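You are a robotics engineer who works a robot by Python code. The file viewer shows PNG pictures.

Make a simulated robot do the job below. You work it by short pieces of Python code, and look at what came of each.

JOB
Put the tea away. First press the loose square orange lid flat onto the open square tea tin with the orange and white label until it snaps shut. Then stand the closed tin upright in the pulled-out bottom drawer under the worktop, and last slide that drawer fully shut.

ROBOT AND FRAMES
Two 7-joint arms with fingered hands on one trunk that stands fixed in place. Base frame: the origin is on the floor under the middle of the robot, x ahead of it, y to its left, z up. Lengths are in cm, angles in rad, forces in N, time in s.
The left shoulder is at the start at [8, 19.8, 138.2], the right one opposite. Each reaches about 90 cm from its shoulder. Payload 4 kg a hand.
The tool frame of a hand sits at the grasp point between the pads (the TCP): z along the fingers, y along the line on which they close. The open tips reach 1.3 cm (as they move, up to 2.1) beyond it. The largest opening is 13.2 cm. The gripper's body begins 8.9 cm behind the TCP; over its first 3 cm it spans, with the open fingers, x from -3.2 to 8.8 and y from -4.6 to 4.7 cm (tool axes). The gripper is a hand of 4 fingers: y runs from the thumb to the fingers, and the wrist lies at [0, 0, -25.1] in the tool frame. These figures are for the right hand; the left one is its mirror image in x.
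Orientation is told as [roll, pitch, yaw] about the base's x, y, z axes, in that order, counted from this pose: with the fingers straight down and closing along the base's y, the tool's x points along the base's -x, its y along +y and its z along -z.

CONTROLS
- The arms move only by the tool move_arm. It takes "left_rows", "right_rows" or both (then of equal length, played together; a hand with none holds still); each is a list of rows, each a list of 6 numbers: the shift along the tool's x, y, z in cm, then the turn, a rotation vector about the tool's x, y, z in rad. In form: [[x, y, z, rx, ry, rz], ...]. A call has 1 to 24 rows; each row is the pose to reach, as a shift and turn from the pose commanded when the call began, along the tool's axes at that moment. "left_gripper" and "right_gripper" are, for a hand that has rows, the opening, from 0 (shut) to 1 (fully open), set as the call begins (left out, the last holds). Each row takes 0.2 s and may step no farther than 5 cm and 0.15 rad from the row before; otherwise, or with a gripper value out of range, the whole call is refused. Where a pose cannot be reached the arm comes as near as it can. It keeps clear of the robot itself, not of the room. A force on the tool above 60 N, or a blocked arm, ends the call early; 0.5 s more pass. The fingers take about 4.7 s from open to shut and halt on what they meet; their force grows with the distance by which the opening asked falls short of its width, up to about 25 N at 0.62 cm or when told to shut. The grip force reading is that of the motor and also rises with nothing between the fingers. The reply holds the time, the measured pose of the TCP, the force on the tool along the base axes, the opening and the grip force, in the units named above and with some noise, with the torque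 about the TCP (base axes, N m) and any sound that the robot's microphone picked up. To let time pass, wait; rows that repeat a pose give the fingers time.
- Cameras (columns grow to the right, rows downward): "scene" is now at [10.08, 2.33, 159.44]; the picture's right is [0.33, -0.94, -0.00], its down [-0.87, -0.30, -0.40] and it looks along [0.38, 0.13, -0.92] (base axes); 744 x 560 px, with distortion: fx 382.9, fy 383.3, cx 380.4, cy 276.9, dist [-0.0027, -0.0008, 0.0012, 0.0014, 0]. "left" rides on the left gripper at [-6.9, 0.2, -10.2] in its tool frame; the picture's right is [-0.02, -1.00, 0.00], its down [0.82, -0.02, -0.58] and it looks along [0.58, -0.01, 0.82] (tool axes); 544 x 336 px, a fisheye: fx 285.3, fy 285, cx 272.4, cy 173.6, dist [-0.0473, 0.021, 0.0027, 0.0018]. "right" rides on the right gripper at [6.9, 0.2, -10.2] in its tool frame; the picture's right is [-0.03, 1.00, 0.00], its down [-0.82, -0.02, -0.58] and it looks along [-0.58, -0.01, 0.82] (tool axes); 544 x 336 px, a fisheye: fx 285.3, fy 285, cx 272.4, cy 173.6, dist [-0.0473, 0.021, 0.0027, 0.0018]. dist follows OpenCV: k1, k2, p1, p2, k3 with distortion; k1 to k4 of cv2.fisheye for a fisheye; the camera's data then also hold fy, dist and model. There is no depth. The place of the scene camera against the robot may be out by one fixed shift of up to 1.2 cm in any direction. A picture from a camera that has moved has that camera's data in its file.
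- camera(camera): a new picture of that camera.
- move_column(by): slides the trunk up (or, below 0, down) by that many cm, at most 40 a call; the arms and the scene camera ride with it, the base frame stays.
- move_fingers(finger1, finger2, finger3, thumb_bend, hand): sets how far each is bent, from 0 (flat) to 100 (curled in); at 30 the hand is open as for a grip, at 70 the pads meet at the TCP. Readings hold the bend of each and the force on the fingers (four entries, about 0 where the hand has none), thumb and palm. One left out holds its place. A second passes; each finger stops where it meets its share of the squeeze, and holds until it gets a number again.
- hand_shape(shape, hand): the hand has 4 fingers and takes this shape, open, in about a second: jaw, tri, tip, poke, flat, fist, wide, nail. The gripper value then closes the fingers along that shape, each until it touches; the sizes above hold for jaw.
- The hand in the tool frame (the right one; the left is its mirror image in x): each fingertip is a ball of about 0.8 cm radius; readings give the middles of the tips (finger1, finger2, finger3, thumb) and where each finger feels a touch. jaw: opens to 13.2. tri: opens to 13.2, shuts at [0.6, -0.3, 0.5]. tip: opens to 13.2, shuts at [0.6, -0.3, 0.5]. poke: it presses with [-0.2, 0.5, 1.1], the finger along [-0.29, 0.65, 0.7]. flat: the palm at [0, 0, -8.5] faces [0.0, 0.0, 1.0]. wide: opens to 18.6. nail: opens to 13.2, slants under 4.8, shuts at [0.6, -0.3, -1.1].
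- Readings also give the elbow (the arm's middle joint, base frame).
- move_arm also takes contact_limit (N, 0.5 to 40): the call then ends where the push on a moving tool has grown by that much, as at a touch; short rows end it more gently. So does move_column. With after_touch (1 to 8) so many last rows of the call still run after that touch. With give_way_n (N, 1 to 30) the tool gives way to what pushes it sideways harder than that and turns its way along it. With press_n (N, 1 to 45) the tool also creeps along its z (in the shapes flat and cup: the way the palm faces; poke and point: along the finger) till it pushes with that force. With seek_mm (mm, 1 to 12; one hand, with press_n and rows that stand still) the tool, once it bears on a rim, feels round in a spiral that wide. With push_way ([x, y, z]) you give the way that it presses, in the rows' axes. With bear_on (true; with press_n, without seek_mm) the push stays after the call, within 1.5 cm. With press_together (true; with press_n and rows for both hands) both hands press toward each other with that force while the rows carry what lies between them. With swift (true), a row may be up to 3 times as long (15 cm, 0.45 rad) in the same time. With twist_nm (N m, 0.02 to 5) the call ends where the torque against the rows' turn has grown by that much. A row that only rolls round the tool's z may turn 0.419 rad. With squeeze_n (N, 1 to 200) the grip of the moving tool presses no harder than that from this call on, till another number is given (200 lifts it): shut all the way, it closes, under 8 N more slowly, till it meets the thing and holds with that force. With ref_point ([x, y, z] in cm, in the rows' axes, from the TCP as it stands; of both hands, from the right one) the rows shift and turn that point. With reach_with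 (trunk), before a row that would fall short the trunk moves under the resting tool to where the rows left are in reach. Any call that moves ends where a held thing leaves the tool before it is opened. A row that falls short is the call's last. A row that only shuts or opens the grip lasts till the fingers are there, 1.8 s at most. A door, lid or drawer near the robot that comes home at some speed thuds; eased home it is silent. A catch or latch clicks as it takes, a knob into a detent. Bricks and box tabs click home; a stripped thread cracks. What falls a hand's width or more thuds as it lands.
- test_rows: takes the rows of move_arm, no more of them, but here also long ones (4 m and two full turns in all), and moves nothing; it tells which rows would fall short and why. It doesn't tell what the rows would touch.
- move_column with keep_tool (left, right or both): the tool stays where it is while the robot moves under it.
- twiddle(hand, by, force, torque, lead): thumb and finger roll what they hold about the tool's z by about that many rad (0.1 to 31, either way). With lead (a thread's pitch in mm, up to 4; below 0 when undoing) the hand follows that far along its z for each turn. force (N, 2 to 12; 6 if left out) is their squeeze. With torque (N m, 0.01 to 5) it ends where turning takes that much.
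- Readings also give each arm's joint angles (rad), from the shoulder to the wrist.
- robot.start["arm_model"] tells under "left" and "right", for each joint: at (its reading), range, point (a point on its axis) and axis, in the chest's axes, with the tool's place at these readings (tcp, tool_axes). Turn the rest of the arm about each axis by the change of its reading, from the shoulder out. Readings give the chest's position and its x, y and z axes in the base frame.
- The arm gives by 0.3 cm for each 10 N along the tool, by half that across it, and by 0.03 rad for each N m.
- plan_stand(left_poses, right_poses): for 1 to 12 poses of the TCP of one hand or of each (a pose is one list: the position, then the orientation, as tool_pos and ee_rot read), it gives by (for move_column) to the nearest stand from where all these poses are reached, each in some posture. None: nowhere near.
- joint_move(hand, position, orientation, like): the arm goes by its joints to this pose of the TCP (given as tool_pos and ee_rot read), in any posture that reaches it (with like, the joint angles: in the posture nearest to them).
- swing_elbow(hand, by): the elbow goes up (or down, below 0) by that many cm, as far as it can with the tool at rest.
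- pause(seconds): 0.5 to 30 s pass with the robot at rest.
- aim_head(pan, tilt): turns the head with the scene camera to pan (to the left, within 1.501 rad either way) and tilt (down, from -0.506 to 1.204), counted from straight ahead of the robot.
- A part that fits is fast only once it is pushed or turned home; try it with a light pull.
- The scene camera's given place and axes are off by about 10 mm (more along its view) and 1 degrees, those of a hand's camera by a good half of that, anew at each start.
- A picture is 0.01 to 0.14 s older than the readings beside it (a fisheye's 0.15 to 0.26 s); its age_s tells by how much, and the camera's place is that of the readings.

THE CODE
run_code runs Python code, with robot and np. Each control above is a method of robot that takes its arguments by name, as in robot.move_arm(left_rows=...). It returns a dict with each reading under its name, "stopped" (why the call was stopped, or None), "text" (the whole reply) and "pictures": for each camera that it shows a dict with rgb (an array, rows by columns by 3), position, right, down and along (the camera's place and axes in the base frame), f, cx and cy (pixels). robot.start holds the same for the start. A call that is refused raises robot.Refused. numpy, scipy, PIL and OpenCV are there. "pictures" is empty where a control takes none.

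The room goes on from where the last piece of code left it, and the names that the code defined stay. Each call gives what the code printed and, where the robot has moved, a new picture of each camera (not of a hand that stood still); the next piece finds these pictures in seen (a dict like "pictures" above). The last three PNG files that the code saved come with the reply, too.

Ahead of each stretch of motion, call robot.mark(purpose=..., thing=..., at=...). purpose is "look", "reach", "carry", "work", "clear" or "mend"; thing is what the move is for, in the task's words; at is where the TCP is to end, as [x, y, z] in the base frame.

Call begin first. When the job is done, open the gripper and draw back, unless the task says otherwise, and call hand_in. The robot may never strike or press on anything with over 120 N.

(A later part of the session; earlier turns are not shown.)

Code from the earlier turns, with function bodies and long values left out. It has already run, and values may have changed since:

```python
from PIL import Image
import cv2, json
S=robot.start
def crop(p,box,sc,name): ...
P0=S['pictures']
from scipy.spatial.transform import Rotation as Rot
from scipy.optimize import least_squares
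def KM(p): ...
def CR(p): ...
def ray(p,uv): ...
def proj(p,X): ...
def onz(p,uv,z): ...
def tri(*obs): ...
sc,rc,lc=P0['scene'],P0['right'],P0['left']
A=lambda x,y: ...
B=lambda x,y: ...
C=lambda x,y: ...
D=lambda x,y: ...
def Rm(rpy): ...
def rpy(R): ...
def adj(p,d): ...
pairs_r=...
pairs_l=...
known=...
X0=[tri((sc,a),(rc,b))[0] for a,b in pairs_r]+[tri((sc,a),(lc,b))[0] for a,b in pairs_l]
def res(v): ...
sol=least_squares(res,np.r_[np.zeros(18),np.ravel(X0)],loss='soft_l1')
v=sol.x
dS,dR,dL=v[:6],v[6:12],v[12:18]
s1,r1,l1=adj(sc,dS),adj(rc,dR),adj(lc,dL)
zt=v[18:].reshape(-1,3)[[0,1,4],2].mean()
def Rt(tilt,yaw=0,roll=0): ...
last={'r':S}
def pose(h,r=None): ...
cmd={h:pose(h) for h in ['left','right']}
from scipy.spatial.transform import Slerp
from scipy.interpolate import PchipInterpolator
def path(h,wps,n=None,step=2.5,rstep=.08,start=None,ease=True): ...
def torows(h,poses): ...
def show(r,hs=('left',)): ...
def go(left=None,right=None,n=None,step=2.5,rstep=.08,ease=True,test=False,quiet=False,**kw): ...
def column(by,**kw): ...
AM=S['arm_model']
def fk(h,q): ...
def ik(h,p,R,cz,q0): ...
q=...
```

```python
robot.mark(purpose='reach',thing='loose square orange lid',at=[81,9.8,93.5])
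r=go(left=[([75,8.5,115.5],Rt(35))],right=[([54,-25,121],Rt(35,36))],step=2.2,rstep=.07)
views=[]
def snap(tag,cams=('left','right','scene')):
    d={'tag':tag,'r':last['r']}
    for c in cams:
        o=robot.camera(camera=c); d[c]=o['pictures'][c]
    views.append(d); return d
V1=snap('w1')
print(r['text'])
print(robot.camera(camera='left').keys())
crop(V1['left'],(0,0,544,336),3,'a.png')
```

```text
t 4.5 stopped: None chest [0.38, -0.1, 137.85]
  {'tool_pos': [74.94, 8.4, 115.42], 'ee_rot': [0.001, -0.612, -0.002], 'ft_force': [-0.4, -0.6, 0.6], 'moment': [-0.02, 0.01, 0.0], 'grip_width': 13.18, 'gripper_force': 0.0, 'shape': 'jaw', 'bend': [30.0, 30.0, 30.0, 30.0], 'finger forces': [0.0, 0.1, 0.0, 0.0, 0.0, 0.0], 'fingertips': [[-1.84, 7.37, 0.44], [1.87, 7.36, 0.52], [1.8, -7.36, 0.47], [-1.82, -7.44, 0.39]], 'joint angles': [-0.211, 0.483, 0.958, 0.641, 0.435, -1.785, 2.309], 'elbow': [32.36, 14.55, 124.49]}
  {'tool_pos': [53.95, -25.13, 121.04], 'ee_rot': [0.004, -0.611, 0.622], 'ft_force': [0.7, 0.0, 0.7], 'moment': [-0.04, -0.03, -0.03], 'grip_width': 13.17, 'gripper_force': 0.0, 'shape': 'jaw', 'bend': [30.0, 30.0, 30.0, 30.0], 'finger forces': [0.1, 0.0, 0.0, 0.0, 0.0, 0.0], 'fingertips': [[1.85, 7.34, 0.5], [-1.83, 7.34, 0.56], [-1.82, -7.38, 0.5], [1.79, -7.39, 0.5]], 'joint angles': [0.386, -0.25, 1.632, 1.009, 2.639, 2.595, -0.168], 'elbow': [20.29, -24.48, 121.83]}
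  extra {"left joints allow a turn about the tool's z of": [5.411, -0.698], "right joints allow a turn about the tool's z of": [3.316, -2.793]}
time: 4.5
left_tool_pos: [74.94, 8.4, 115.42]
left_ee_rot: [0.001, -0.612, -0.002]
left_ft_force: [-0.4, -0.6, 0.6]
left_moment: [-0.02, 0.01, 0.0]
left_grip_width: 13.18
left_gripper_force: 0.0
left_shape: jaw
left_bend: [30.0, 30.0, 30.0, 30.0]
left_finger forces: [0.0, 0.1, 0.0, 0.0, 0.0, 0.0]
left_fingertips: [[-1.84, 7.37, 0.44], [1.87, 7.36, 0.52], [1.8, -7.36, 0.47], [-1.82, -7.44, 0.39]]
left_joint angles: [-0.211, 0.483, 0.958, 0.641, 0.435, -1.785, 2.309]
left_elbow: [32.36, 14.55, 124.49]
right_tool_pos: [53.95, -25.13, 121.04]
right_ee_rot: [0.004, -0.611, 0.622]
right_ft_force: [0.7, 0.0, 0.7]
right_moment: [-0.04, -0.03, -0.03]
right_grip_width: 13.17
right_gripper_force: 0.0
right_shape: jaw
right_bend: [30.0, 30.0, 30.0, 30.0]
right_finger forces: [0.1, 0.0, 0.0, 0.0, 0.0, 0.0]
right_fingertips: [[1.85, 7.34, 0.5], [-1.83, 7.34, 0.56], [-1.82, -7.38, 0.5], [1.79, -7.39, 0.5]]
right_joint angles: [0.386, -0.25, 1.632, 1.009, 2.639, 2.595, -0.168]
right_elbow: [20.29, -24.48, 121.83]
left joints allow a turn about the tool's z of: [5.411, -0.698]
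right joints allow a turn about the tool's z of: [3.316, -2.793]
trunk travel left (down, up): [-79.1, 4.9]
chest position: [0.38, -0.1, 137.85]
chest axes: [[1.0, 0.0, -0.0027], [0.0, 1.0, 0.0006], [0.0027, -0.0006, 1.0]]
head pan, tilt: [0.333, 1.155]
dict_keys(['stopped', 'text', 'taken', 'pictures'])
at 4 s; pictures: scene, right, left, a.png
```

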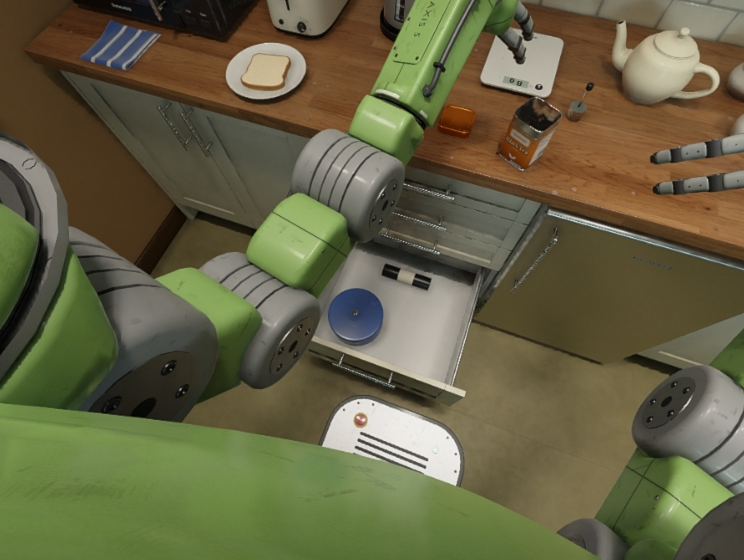

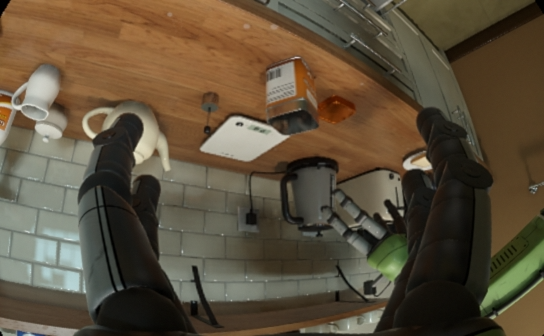

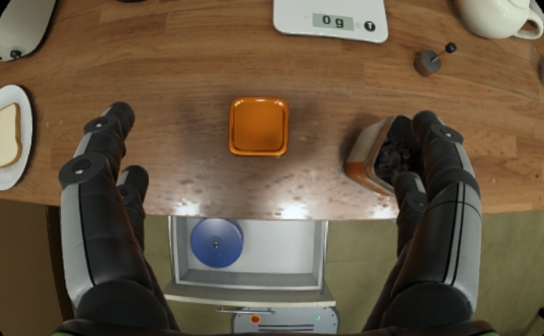

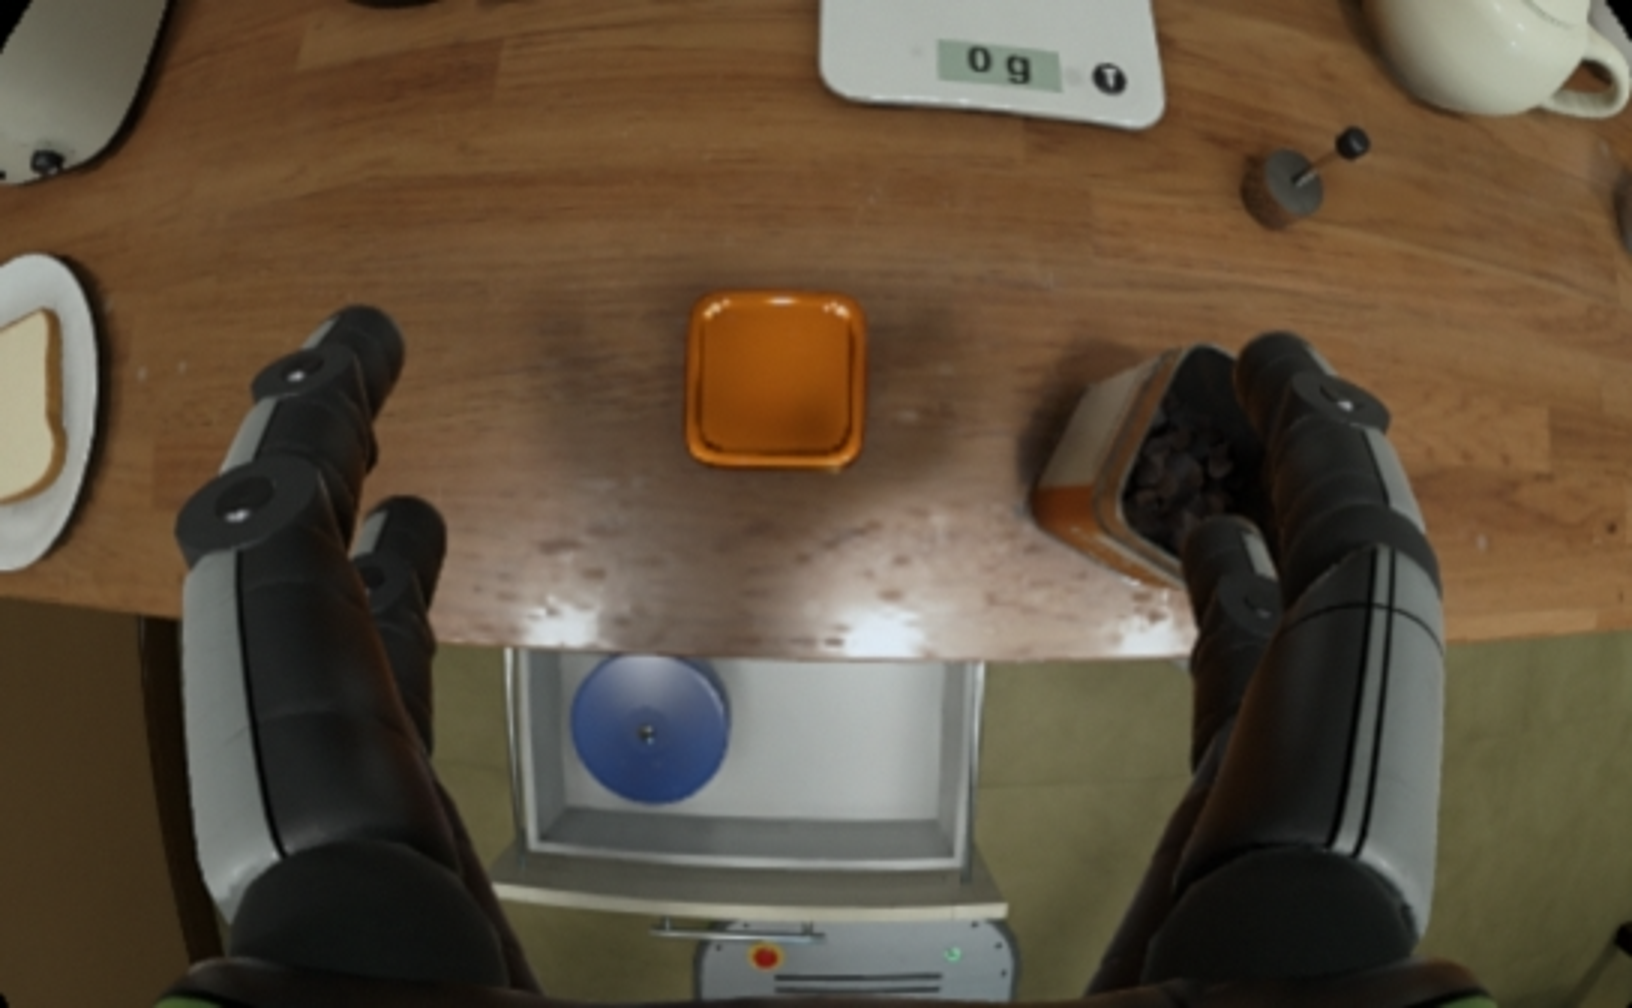

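```python
for i in range(3):
    o=robot.camera(camera='left'); p=o['pictures']['left']; print(p['position'],np.round(p['along']*100,2),p['rgb'][100,100],o['text'][:100])
E=lambda x,y:((x+.5)/3-.5,(y+.5)/3-.5)
l2=adj(V1['left'],dL); r2=adj(V1['right'],dR)
print('button',tri((s1,A(712,112)),(r1,C(299,991)),(l2,E(1109,78))))
print('infuser',tri((s1,A(948,228)),(r1,C(117,957)),(l2,E(1294,184))))
print('blue',tri((s1,B(381,690)),(l1,D(411,173)),(l2,E(647,734))))
print('lid c',tri((s1,A(226,298)),(l2,E(776,378))))
print(onz(l2,[E(776,290),E(776,466),E(686,378),E(867,378)],92.2))
print('edge',onz(l2,[E(100,612),E(600,650),E(900,660),E(1600,632)],90.5))
print('tin left',onz(l2,[E(1035,505)],90.5),onz(l2,[E(1098,500)],100))
crop(V1['right'],(240,40,380,150),8,'a.png')
```

```text
[ 74.73   8.67 127.7 ] [ -0.39  -1.26 -99.99] [98 67 40] taken
[ 74.73   8.67 127.7 ] [ -0.39  -1.26 -99.99] [114  81  48] taken
[ 74.73   8.67 127.7 ] [ -0.39  -1.26 -99.99] [117  83  49] taken
button (array([96.81, -5.72, 91.72]), array([0.25, 0.04, 0.27]))
infuser (array([ 91.98, -15.28,  92.9 ]), array([0.26, 0.14, 0.37]))
blue (array([47.4 , 28.03, 26.43]), array([0.27, 0.34, 0.52]))
lid c (array([80.42, 10.14, 92.19]), array([0.28, 0.28]))
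[[84.26 10.52 92.2 ]
 [76.67 10.33 92.2 ]
 [80.37 14.24 92.2 ]
 [80.47  6.59 92.2 ]]
edge [[ 68.14  51.43  90.5 ]
 [ 68.4   18.23  90.5 ]
 [ 68.31   4.77  90.5 ]
 [ 68.06 -43.26  90.5 ]]
tin left [75.3  -1.18 90.5 ] [ 75.35  -0.9  100.  ]
at 4 s; pictures: a.png
```

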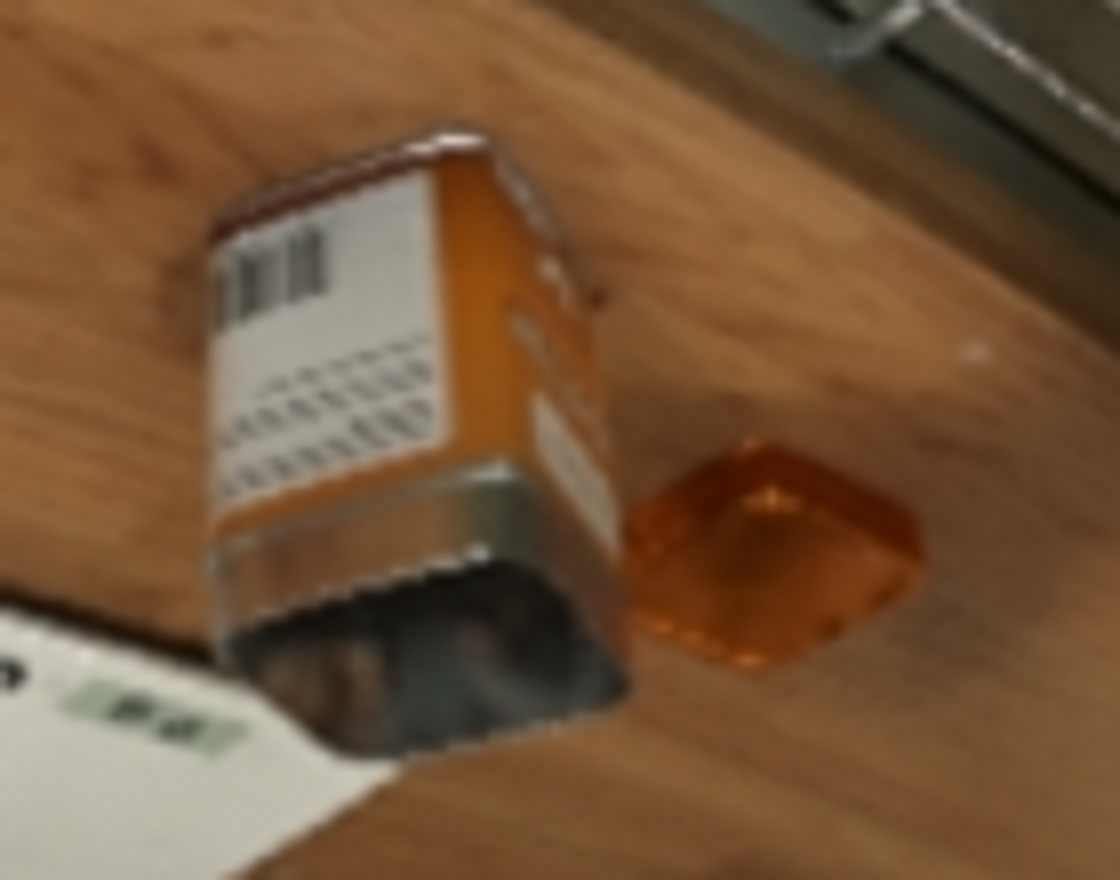

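```python
def snap(tag,cams=('left','right','scene'),n=5):
    d={'tag':tag,'r':last['r']}
    for c in cams:
        ps=[robot.camera(camera=c)['pictures'][c] for i in range(n)]
        p=dict(ps[-1]); p['f32']=np.mean([q['rgb'].astype(np.float32) for q in ps[1:]],axis=0); p['rgb']=np.round(p['f32']).astype(np.uint8); d[c]=p
    views.append(d); return d
r=go(left=[([80.7,10.3,115.5],Rt(35,1.4))],left_gripper=.8,step=1.3)
V2=snap('w2')
r=column(-18)
V3=snap('w3')
crop(V3['left'],(0,0,544,336),3,'a.png')
crop(V3['right'],(220,100,420,280),6,'b.png')
```

```text
t 6.1 stopped: None chest [0.36, -0.14, 137.8]
  {'tool_pos': [80.63, 10.27, 115.51], 'ee_rot': [0.003, -0.605, 0.02], 'ft_force': [-0.3, -0.1, 0.4], 'moment': [0.01, 0.0, -0.06], 'grip_width': 10.25, 'gripper_force': 0.0, 'shape': 'jaw', 'bend': [38.0, 38.0, 38.0, 39.0], 'finger forces': [0.0, 0.0, 0.0, 0.0, 0.1, 0.1], 'fingertips': [[-1.76, 5.96, 0.55], [1.87, 6.0, 0.48], [1.77, -5.96, 0.53], [-1.76, -6.02, 0.49]], 'joint angles': [-0.164, 0.801, 0.693, 0.457, 0.37, -1.614, 2.227], 'elbow': [36.73, 15.04, 128.56]}
  extra {"left joints allow a turn about the tool's z of": [5.236, -0.698]}
t 8.8 stopped: None chest [0.34, -0.17, 119.98]
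  {'tool_pos': [80.71, 10.46, 97.51], 'ee_rot': [0.005, -0.608, 0.02], 'ft_force': [-0.1, -0.3, -0.5], 'moment': [0.0, 0.01, 0.0], 'grip_width': 10.25, 'gripper_force': 0.1, 'shape': 'jaw', 'bend': [38.0, 38.0, 38.0, 39.0], 'finger forces': [0.0, 0.0, 0.0, 0.0, 0.1, 0.0], 'fingertips': [[-1.76, 5.96, 0.55], [1.87, 6.0, 0.48], [1.77, -5.96, 0.53], [-1.76, -6.02, 0.49]], 'joint angles': [-0.164, 0.798, 0.668, 0.497, 0.377, -1.627, 2.232], 'elbow': [36.57, 14.99, 109.99]}
  {'tool_pos': [53.85, -25.07, 102.97], 'ee_rot': [0.002, -0.611, 0.624], 'ft_force': [0.8, 0.0, 0.6], 'moment': [-0.03, 0.0, 0.02], 'grip_width': 13.17, 'gripper_force': 0.0, 'shape': 'jaw', 'bend': [30.0, 30.0, 30.0, 30.0], 'finger forces': [0.0, 0.1, 0.0, 0.0, 0.0, 0.0], 'fingertips': [[1.85, 7.34, 0.5], [-1.83, 7.34, 0.56], [-1.82, -7.38, 0.5], [1.79, -7.39, 0.5]], 'joint angles': [0.386, -0.25, 1.621, 1.021, 2.637, 2.597, -0.169], 'elbow': [19.87, -24.36, 104.04]}
at 9 s; pictures: scene, right, left, a.png, b.png
```

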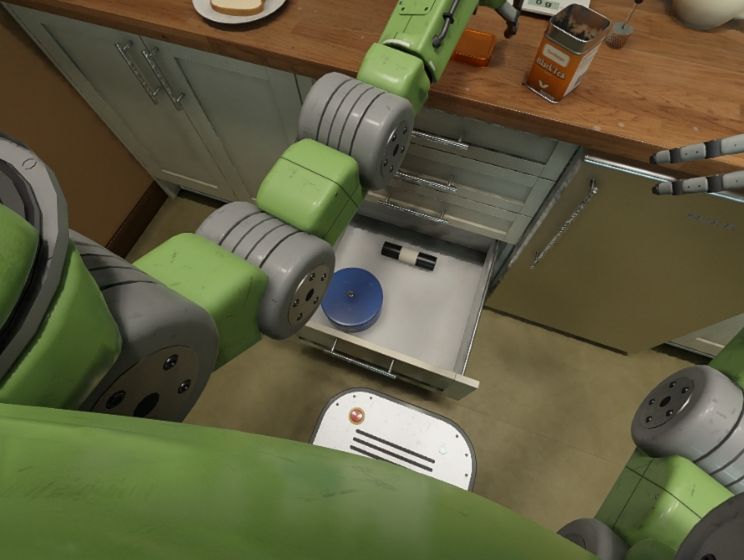

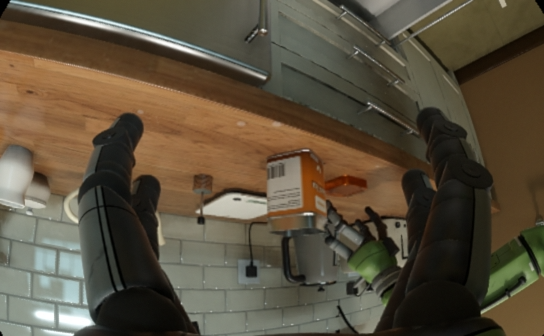

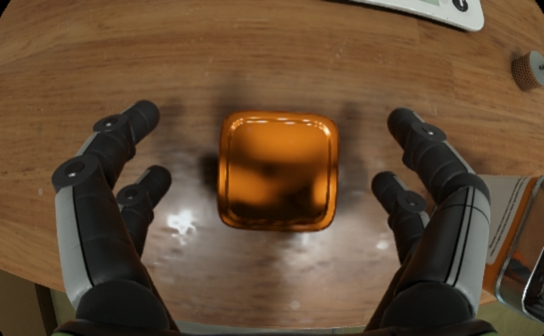

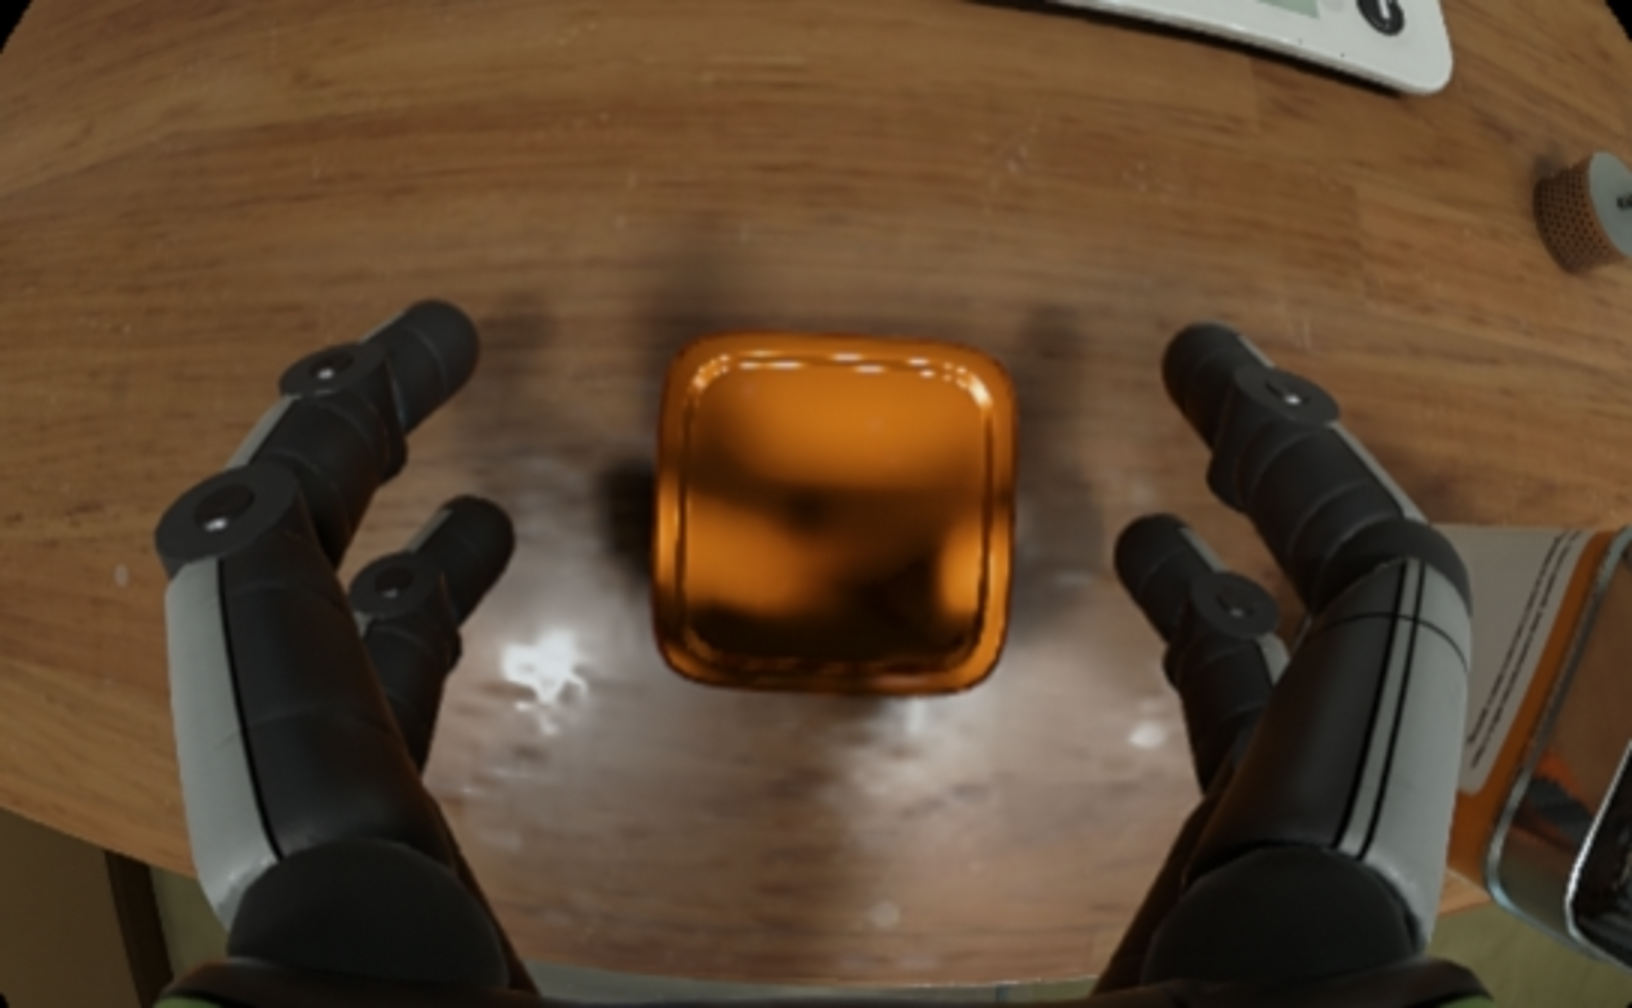

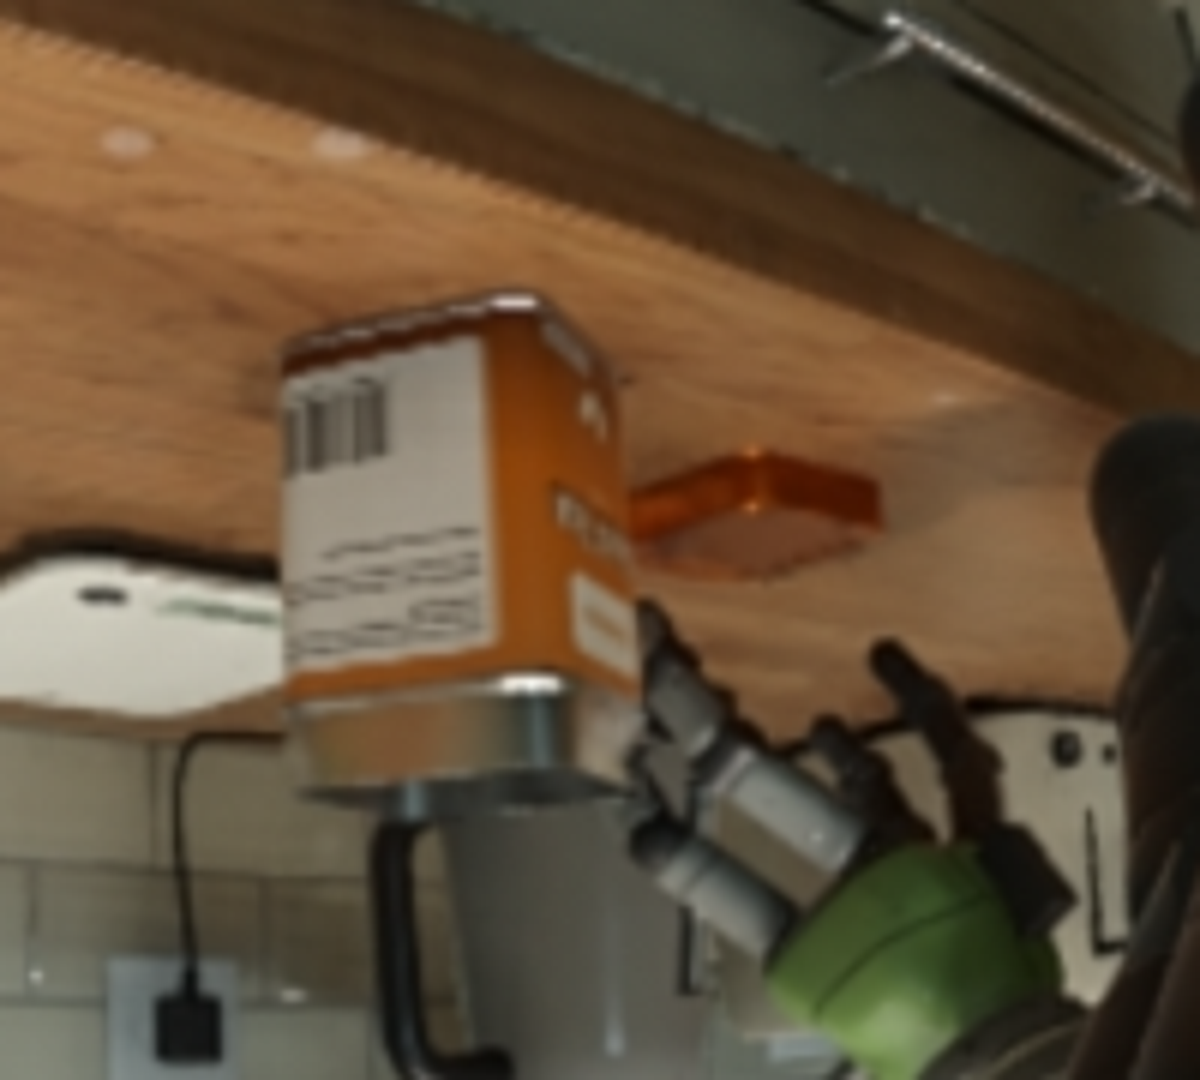

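```python
from scipy.ndimage import map_coordinates, gaussian_filter, gaussian_filter1d
V0={'tag':'start','r':S,**P0}
for V in [V0,V1,V2,V3]:
    for h in ['left','right']:
        p,R=pose(h,V['r']); c=V[h]
        print(V['tag'],h,R.T@(c['position']-p),np.round(Rot.from_matrix(R.T@CR(c)).as_euler('ZYX',degrees=True),2))
def img(p): return p['f32'] if 'f32' in p else p['rgb'].astype(np.float32)
def samp(im,uv): 
    uv=np.asarray(uv)
    if im.ndim==2: return map_coordinates(im,[uv[...,1],uv[...,0]],order=1,mode='nearest')
    return np.stack([samp(im[...,k],uv) for k in range(3)],-1)
def tipedge(p,c,r,a0,a1):
    g=img(p)[...,0]; out=[]
    for a in np.radians(np.linspace(a0,a1,25)):
        t=np.arange(r-5,r+5,.1); uv=np.array(c)+np.outer(t,[np.cos(a),-np.sin(a)])
        d=gaussian_filter1d(samp(g,uv),6,order=1); out.append(uv[np.argmax(d)])
    return np.array(out)
tipobs=[]
for V,cs in [(V3,[(E(434,346),15,-35,120),(E(471,538),14,-35,120),(E(1158,555),14,55,205),(E(1208,369),15,55,205)]),(V1,[(E(358,350),15,-20,135),(E(403,538),14,-20,135),(E(1224,558),14,100,170),(E(1280,376),15,40,130)])]:
    for i,(c,r_,a0,a1) in enumerate(cs):
        if V is V1 and i>1: continue
        e=tipedge(V['left'],c,r_,a0,a1); d=ray(V['left'],e)@CR(V['left'])
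        w=np.linalg.lstsq(d,np.ones(len(d)),rcond=None)[0]; ang=np.arccos(min(1,1/np.linalg.norm(w))); w/=np.linalg.norm(w)
        uv=proj(V['left'],V['left']['position']+10*CR(V['left'])@w)[0]
        p,R=pose('left',V['r']); X=p+R@np.array(V['r']['left_fingertips'][i])
        print(V['tag'],i,uv,np.array(c),'pred',proj(V['left'],X)[0],proj(adj(V['left'],dL),X)[0],'rad',np.sin(ang)*np.linalg.norm(X-V['left']['position']))
        tipobs.append((V,i,e))
def ortho(p,z,x0,x1,y0,y1,res=.05):
    xs=np.arange(x1,x0,-res); ys=np.arange(y1,y0,-res); X,Y=np.meshgrid(xs,ys,indexing='ij')
    uv=proj(p,np.c_[X.ravel(),Y.ravel(),np.full(X.size,z)]).reshape(X.shape+(2,))
    return samp(img(p),uv)
O=[ortho(adj(V['left'],dL),90.3,66,96,-4,24) for V in [V1,V2,V3]]
Image.fromarray(np.hstack(O).astype(np.uint8)).save('a.png')
crop(V2['left'],(0,0,544,336),3,'b.png')
```

```text
start left [-7.02  0.15 -9.98] [-91.3    0.   -35.24]
start right [  6.91   0.22 -10.26] [ 91.58   0.17 -35.17]
w1 left [ -6.88   0.28 -10.17] [-91.4   -0.05 -35.3 ]
w1 right [  6.9    0.27 -10.17] [ 91.39  -0.01 -35.14]
w2 left [ -6.92   0.2  -10.02] [-91.42   0.   -35.19]
w2 right [  6.91   0.27 -10.17] [ 91.39  -0.01 -35.13]
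w3 left [ -6.89   0.02 -10.43] [-91.41   0.1  -35.26]
w3 right [  6.71   0.19 -10.37] [ 91.41  -0.04 -35.33]
w3 0 [143.05 116.27] [144.33 115.  ] pred [139.63 124.31] [144.89 121.51] rad 0.7675347466676573
w3 1 [156.43 179.81] [156.67 179.  ] pred [153.26 187.78] [157.92 184.96] rad 0.7858109955524859
w3 2 [385.31 185.65] [385.67 184.67] pred [382.27 190.02] [385.48 187.11] rad 0.8004137998307078
w3 3 [402.32 123.27] [402.33 122.67] pred [400.55 130.16] [403.66 127.67] rad 0.7601318769040599
w1 0 [119.   117.41] [119.   116.33] pred [116.04 126.71] [121.23 123.9 ] rad 0.7391103650420091
w1 1 [134.2  179.67] [134. 179.] pred [134.43 189.09] [139.02 186.31] rad 0.7982369986256211
at 9 s; pictures: a.png, b.png
```

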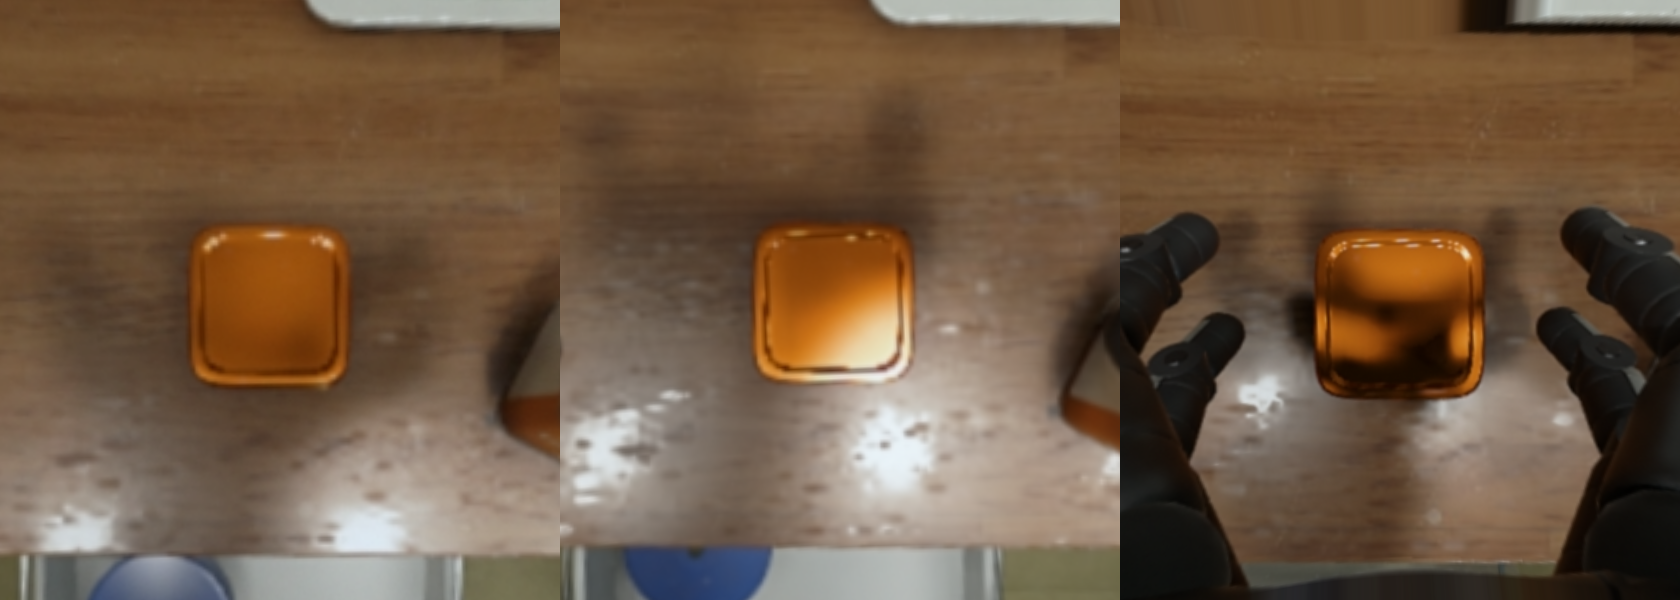

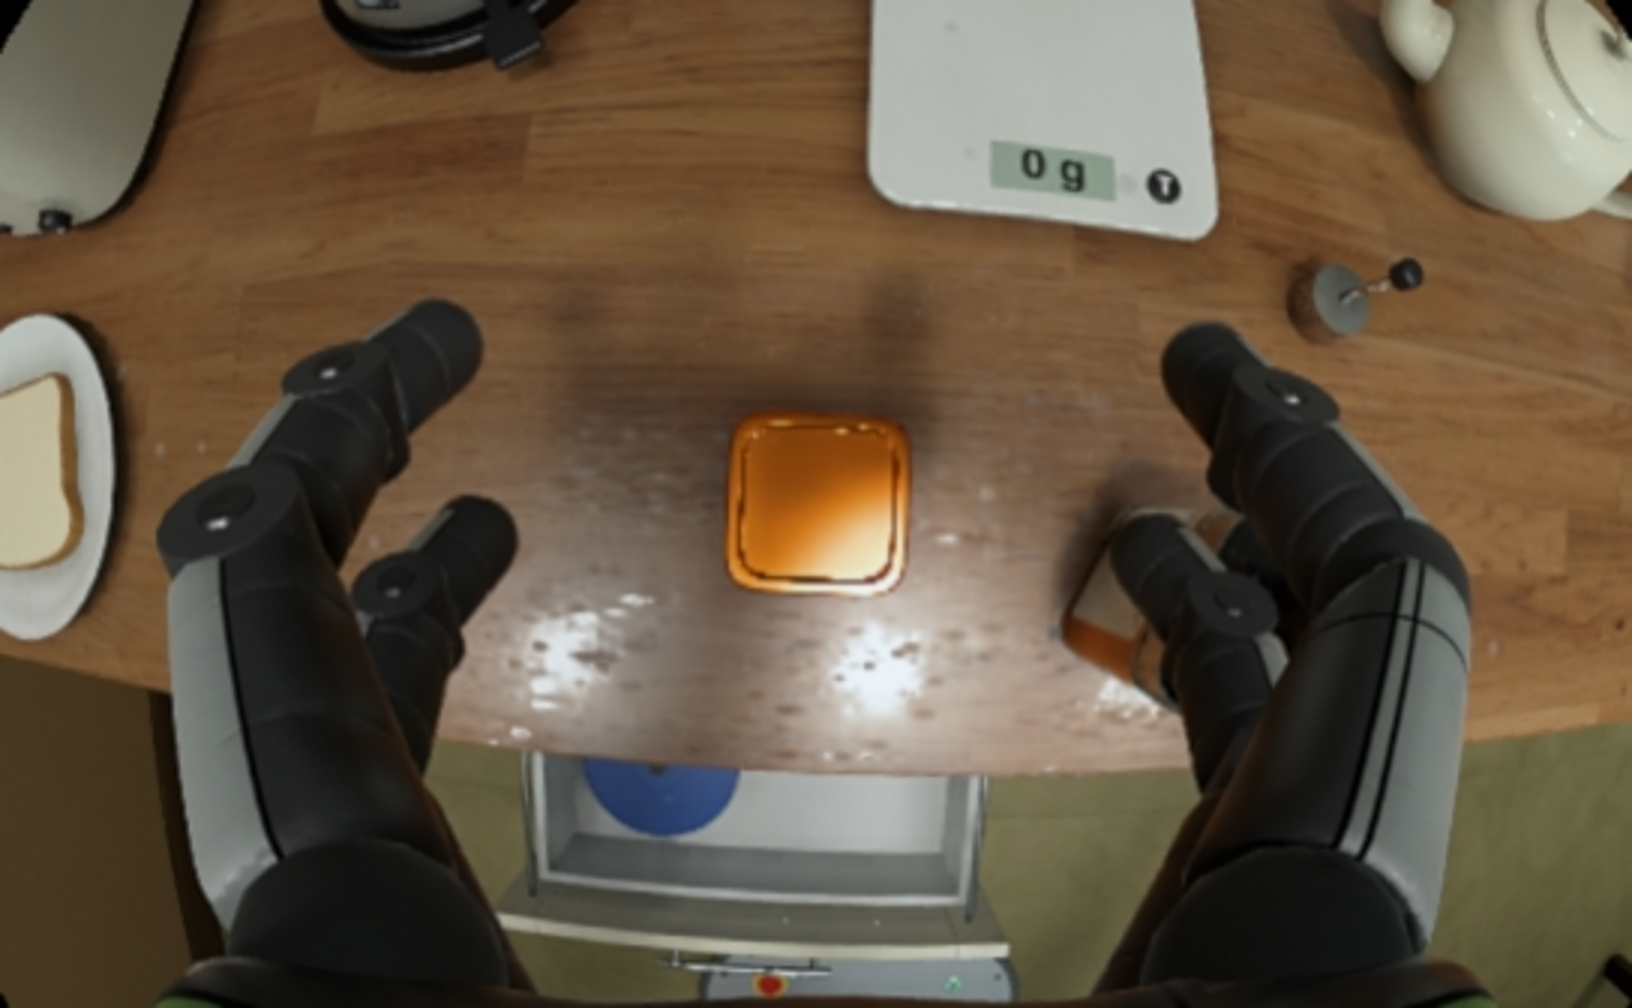

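```python
def rsq(hw,rc_,n=64):
    # points and normals of a rounded square
    a=hw-rc_; Ls=2*a; La=np.pi/2*rc_; P=[];N=[]
    for s in (np.arange(n)+.5)/n*4*(Ls+La):
        k,u=divmod(s,Ls+La)
        if u<Ls: p=np.array([hw,-a+u]); nn=np.array([1.,0])
        else: t=(u-Ls)/rc_; nn=np.array([np.cos(t),np.sin(t)]); p=a+rc_*nn
        c,s_=np.cos(k*np.pi/2),np.sin(k*np.pi/2); M=np.array([[c,-s_],[s_,c]]); P.append(M@p);N.append(M@nn)
    return np.array(P),np.array(N)
def R2(a): return np.array([[np.cos(a),-np.sin(a)],[np.sin(a),np.cos(a)]])
def sdf(xy,c,yaw,hw,rc_):
    q=np.abs((xy-c)@R2(yaw))-(hw-rc_); return np.linalg.norm(np.maximum(q,0),axis=1)+np.minimum(q.max(1),0)-rc_
def lidedge(p,c,yaw,z,hw=3.8,rc_=1.3,w=.7):
    P,N=rsq(hw,rc_,72); P=P@R2(yaw).T+c; N=N@R2(yaw).T; im=img(p); g=im[...,2]; out=[]
    t=np.arange(-w,w,.01)
    for a,b in zip(P,N):
        uv=proj(p,np.c_[a+np.outer(t,b),np.full(len(t),z)]); px=np.linalg.norm(uv[1]-uv[0])
        s_=samp(im,uv); q=s_[:,2]/(s_[:,0]+15)
        d=gaussian_filter1d(q,.7/px,order=1); i=np.argmax(d)
        d2=gaussian_filter1d(s_[:,1]+s_[:,2],.5/px,order=1); k=int(1.5/px); lo=max(0,i-k); i=lo+np.argmax(d2[lo:i+k+1])
        out.append(uv[i])
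    return np.array(out)
LE=[lidedge(adj(V['left'],dL),np.array([80.6,10.2]),0,91.7) for V in [V1,V2,V3]]
# texture matches on the worktop
def hp(o): 
    g=np.log(o.mean(-1)+10); return (gaussian_filter(g,1.5)-gaussian_filter(g,8)).astype(np.float32)
def match(pa,pb,z,centres,hs=40,sr=24,res=.05):
    out=[]
    for x,y in centres:
        m=(hs+sr+12)*res
        a=hp(ortho(pa,z,x-m,x+m,y-m,y+m,res))[12:,12:]; b=hp(ortho(pb,z,x-m,x+m,y-m,y+m,res))[12:,12:]
        c=cv2.matchTemplate(b[:2*(hs+sr),:2*(hs+sr)].copy(),a[sr:sr+2*hs,sr:sr+2*hs].copy(),cv2.TM_CCOEFF_NORMED)
        i,j=np.unravel_index(c.argmax(),c.shape)
        if c.max()>.55 and 0<i<2*sr and 0<j<2*sr:
            di=.5*(c[i-1,j]-c[i+1,j])/(c[i-1,j]-2*c[i,j]+c[i+1,j]); dj=.5*(c[i,j-1]-c[i,j+1])/(c[i,j-1]-2*c[i,j]+c[i,j+1])
            d=-res*np.array([i+di-sr,j+dj-sr])
            out.append((proj(pa,[x,y,z])[0],proj(pb,[x+d[0],y+d[1],z])[0],(x,y),d,c.max()))
    return out
Ls_=[adj(V['left'],dL) for V in [V1,V2,V3]]
cen=[(x,y) for x in (88.5,91) for y in range(-8,30,4)]
M={(1,2):match(Ls_[1],Ls_[2],90.3,cen),(0,1):match(Ls_[0],Ls_[1],90.3,cen+[(96,12),(96,18),(96,24)]),(0,2):match(Ls_[0],Ls_[2],90.3,cen)}
for k in M:
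    print(k); 
    for m in M[k]: print('  ',m[2],m[3],round(m[4],2))
def draw(p,box,s,name,pts=(),lines=()):
    im=np.array(Image.fromarray(p['rgb']).crop(box).resize(((box[2]-box[0])*s,(box[3]-box[1])*s),Image.BICUBIC))
    T=lambda uv:np.round(((np.array(uv)-box[:2]+.5)*s-.5)).astype(np.int32)
    for u in pts: cv2.circle(im,tuple(int(k) for k in T(u)),2,(0,255,0),-1)
    for l in lines: cv2.polylines(im,[T(l)],True,(0,255,255),1,cv2.LINE_AA)
    Image.fromarray(im).save(name)
draw(V3['left'],(200,95,360,250),6,'a.png',LE[2]); draw(V2['left'],(230,125,320,215),8,'b.png',LE[1])
```

```text
(1, 2)
   (88.5, 0) [-0.47 -0.43] 0.81
   (88.5, 4) [-0.48 -0.38] 0.81
   (88.5, 8) [-0.46 -0.34] 0.82
   (88.5, 12) [-0.44 -0.26] 0.86
   (88.5, 16) [-0.45 -0.2 ] 0.9
   (88.5, 20) [-0.45 -0.14] 0.86
   (88.5, 24) [-0.44 -0.04] 0.81
   (91, 0) [-0.43 -0.43] 0.88
   (91, 4) [-0.43 -0.37] 0.81
   (91, 8) [-0.43 -0.33] 0.77
   (91, 12) [-0.41 -0.25] 0.9
   (91, 16) [-0.42 -0.2 ] 0.92
   (91, 20) [-0.41 -0.09] 0.88
   (91, 24) [-0.4  -0.05] 0.94
(0, 1)
   (88.5, 0) [ 0.37 -0.08] 0.87
   (88.5, 4) [ 0.37 -0.11] 0.79
   (88.5, 8) [ 0.36 -0.1 ] 0.81
   (88.5, 12) [ 0.33 -0.13] 0.89
   (88.5, 16) [ 0.35 -0.13] 0.9
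   (88.5, 20) [ 0.33 -0.16] 0.89
   (88.5, 24) [ 0.34 -0.19] 0.91
   (91, -4) [0.36 0.09] 0.6
   (91, 0) [ 0.35 -0.08] 0.93
   (91, 4) [ 0.36 -0.11] 0.87
   (91, 8) [ 0.35 -0.11] 0.77
   (91, 12) [ 0.33 -0.13] 0.89
   (91, 16) [ 0.34 -0.13] 0.9
   (91, 20) [ 0.32 -0.19] 0.9
   (91, 24) [ 0.33 -0.13] 0.95
   (96, 12) [ 0.31 -0.15] 0.96
   (96, 18) [ 0.31 -0.13] 0.95
   (96, 24) [ 0.29 -0.18] 0.97
(0, 2)
   (88.5, -8) [-0.1  -0.57] 0.96
   (88.5, -4) [-0.1  -0.56] 0.94
   (88.5, 0) [-0.11 -0.52] 0.92
   (88.5, 4) [-0.1  -0.48] 0.88
   (88.5, 8) [-0.1  -0.43] 0.93
   (88.5, 12) [-0.1  -0.39] 0.91
   (88.5, 16) [-0.09 -0.32] 0.91
   (88.5, 20) [-0.1  -0.27] 0.94
   (88.5, 24) [-0.09 -0.2 ] 0.93
   (88.5, 28) [-0.11 -0.15] 0.91
   (91, -8) [-0.09 -0.56] 0.97
   (91, -4) [-0.08 -0.57] 0.94
   (91, 0) [-0.07 -0.53] 0.91
   (91, 4) [-0.06 -0.48] 0.9
   (91, 8) [-0.08 -0.43] 0.91
   (91, 12) [-0.07 -0.37] 0.89
   (91, 16) [-0.07 -0.33] 0.93
   (91, 20) [-0.08 -0.29] 0.94
   (91, 24) [-0.06 -0.2 ] 0.96
   (91, 28) [-0.07 -0.14] 0.95
at 9 s; pictures: a.png, b.png
```

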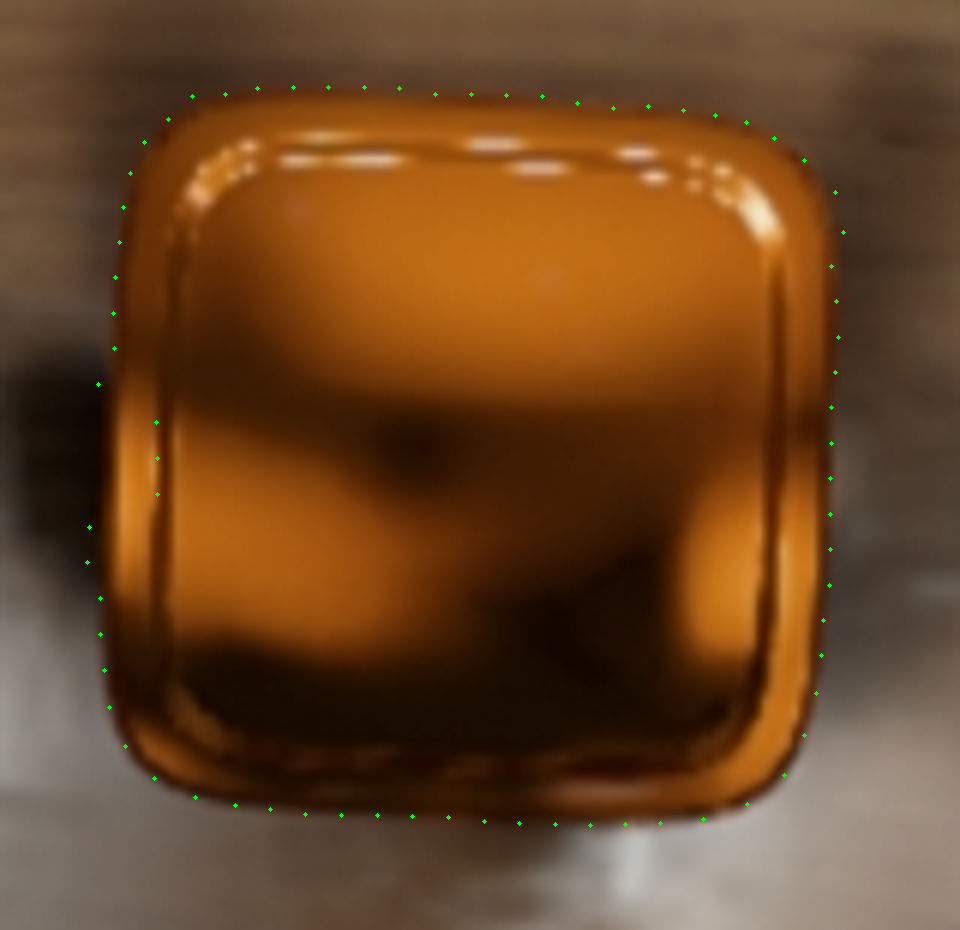

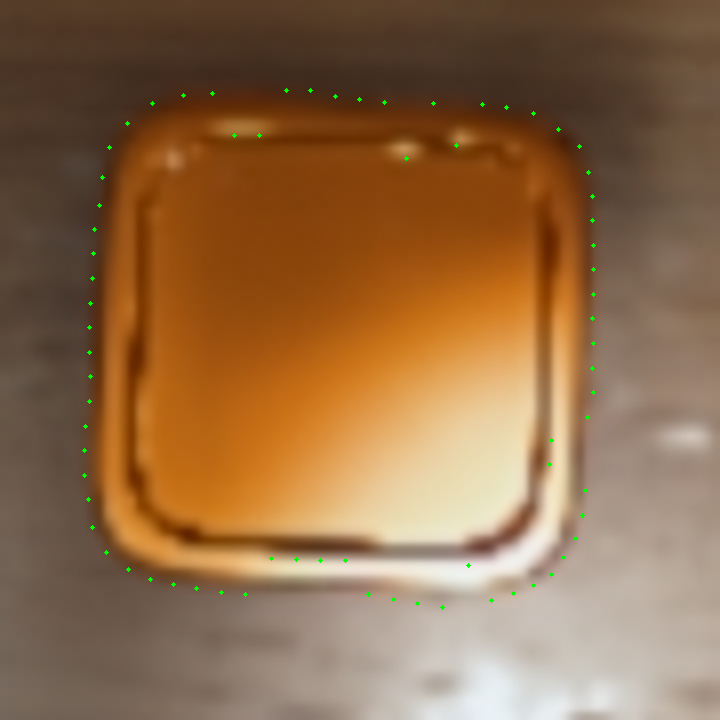

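```python
MOUNT={'left':(np.array([-6.92,.18,-10.18]),Rot.from_euler('ZYX',[-91.4,0,-35.24],degrees=True).as_matrix()),
       'right':(np.array([6.89,.23,-10.22]),Rot.from_euler('ZYX',[91.44,0.02,-35.2],degrees=True).as_matrix())}
def toolest(V,h):
    p,R=pose(h,V['r']); c=V[h]; U,_,Vt=np.linalg.svd(CR(c)); R2_=U@Vt@MOUNT[h][1].T; p2=c['position']-R2_@MOUNT[h][0]
    return (p+p2)/2,Rot.from_matrix([R,R2_]).mean().as_matrix()
def pert(T,e): return T[0]+e[:3],Rot.from_rotvec(e[3:]).as_matrix()@T[1]
def cam(V,h,T,d):
    q=dict(V[h]); Rc=T[1]@MOUNT[h][1]; q['position']=T[0]+T[1]@MOUNT[h][0]+Rc@d[:3]
    q['right'],q['down'],q['along']=(Rc@Rot.from_rotvec(d[3:6]).as_matrix()).T; return q
VV=[V1,V2,V3]; T0=[toolest(V,'left') for V in VV]
def unpack(v):
    d=v[:6]; Ts=[pert(T0[i],v[6+6*i:12+6*i]) for i in range(3)]
    return d,Ts,[cam(V,'left',T,d) for V,T in zip(VV,Ts)],v[24:]
def res(v):
    d,Ts,cs,(zt,cx,cy,yaw,hw,rc_,zl,bias,tr)=unpack(v); o=[d[:3]/.35,d[3:]/.007]
    for i in range(3): e=v[6+6*i:12+6*i]; o+=[e[:3]/.07,e[3:]/.0025]
    for (a,b),ms in M.items():
        o.append((onz(cs[a],[m[0] for m in ms],zt)-onz(cs[b],[m[1] for m in ms],zt))[:,:2].ravel()/.04)
    for V,i,e in tipobs:
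        k=0 if V is V1 else 2; X=Ts[k][0]+Ts[k][1]@np.array(V['r']['left_fingertips'][i])
        o.append((np.linalg.norm(np.cross(X-cs[k]['position'],ray(cs[k],e)),axis=1)-tr)/.12)
    for k in (1,2):
        o.append((sdf(onz(cs[k],LE[k],zl)[:,:2],[cx,cy],yaw,hw,rc_)-bias*(cs[k]['position'][2]-zl)/285)/(.2 if k==1 else .06))
    o.append([(zl-zt-1.5)/.2,(bias-.7)/.3,(tr-.8)/.02])
    return np.concatenate(o)
sol=least_squares(res,np.r_[np.zeros(24),90.3,80.6,10.2,0,3.8,1.3,91.8,.7,.8],loss='soft_l1',x_scale='jac')
d,Ts,cs,par=unpack(sol.x); sd=np.sqrt(np.diag(np.linalg.inv(sol.jac.T@sol.jac)))
print(sol.cost,d[:3],np.degrees(d[3:]),par,np.degrees(par[3]),sd[24:]); print(sol.x[6:24].reshape(3,6)*[1,1,1,57.3,57.3,57.3])
print(Ts[2][0],np.degrees(rpy(Ts[2][1])))
dL2=d.copy(); cs0=cs; par0=par.copy(); Ts0=Ts
F=lambda x,y:(220+(x+.5)/6-.5,100+(y+.5)/6-.5)
r3=adj(V3['right'],dR)
for nm,uv in [('bottom',F(758,451)),('top',F(755,511))]:
    dd=ray(r3,uv); t=np.linalg.norm(np.array([par[1]-3.4,par[2]-3.4])-r3['position'][:2])/np.linalg.norm(dd[:2]); print(nm,r3['position']+t*dd)
```

```text
84.0669568955519 [-0.04  0.38 -0.24] [-0.52  0.19 -0.33] [90.82 80.05  9.96 -0.    3.77  1.41 92.45  0.74  0.79] -0.10103213455392909 [0.18 0.09 0.08 0.01 0.06 0.07 0.26 0.28 0.02]
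[[ 0.07 -0.05 -0.03 -0.06 -0.02 -0.  ]
 [-0.24  0.    0.01 -0.    0.14  0.01]
 [ 0.02  0.05  0.02 -0.04 -0.04 -0.03]]
[80.65 10.41 97.62] [  0.18 -34.87   1.15]
bottom [76.88  6.37 91.09]
top [77.09  6.19 92.99]
at 9 s; pictures: none, as the robot has not moved
```

```python
PIN=np.array([1.82,0,.5])
Rg=Rt(35,0)
cmd['left']=(Ts[2][0].copy(),Rt(35,1.4))
tp=np.array([80.05,9.96,92.35])-Rg@PIN
r=go(left=[(tp,Rg)],step=.8,left_gripper=.72)
V4=snap('w4')
crop(V4['left'],(0,0,544,336),3,'a.png')
crop(V4['right'],(290,150,410,240),9,'b.png')
print(tp)
```

```text
t 10.5 stopped: None chest [0.37, -0.17, 119.98]
  {'tool_pos': [81.31, 9.92, 93.74], 'ee_rot': [0.0, -0.613, -0.003], 'ft_force': [-1.0, -0.8, 0.1], 'moment': [-0.02, -0.02, 0.02], 'grip_width': 9.55, 'gripper_force': 0.1, 'shape': 'jaw', 'bend': [41.0, 41.0, 41.0, 42.0], 'finger forces': [0.1, 0.1, 0.1, 0.0, 0.0, 0.1], 'fingertips': [[-1.8, 5.59, 0.48], [1.84, 5.57, 0.53], [1.81, -5.58, 0.53], [-1.83, -5.63, 0.53]], 'joint angles': [-0.166, 0.796, 0.595, 0.49, 0.342, -1.515, 2.175], 'elbow': [36.77, 14.74, 108.7]}
  extra {"left joints allow a turn about the tool's z of": [5.236, -0.873]}
[81.25  9.96 93.8 ]
at 10 s; pictures: scene, left, a.png, b.png
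```

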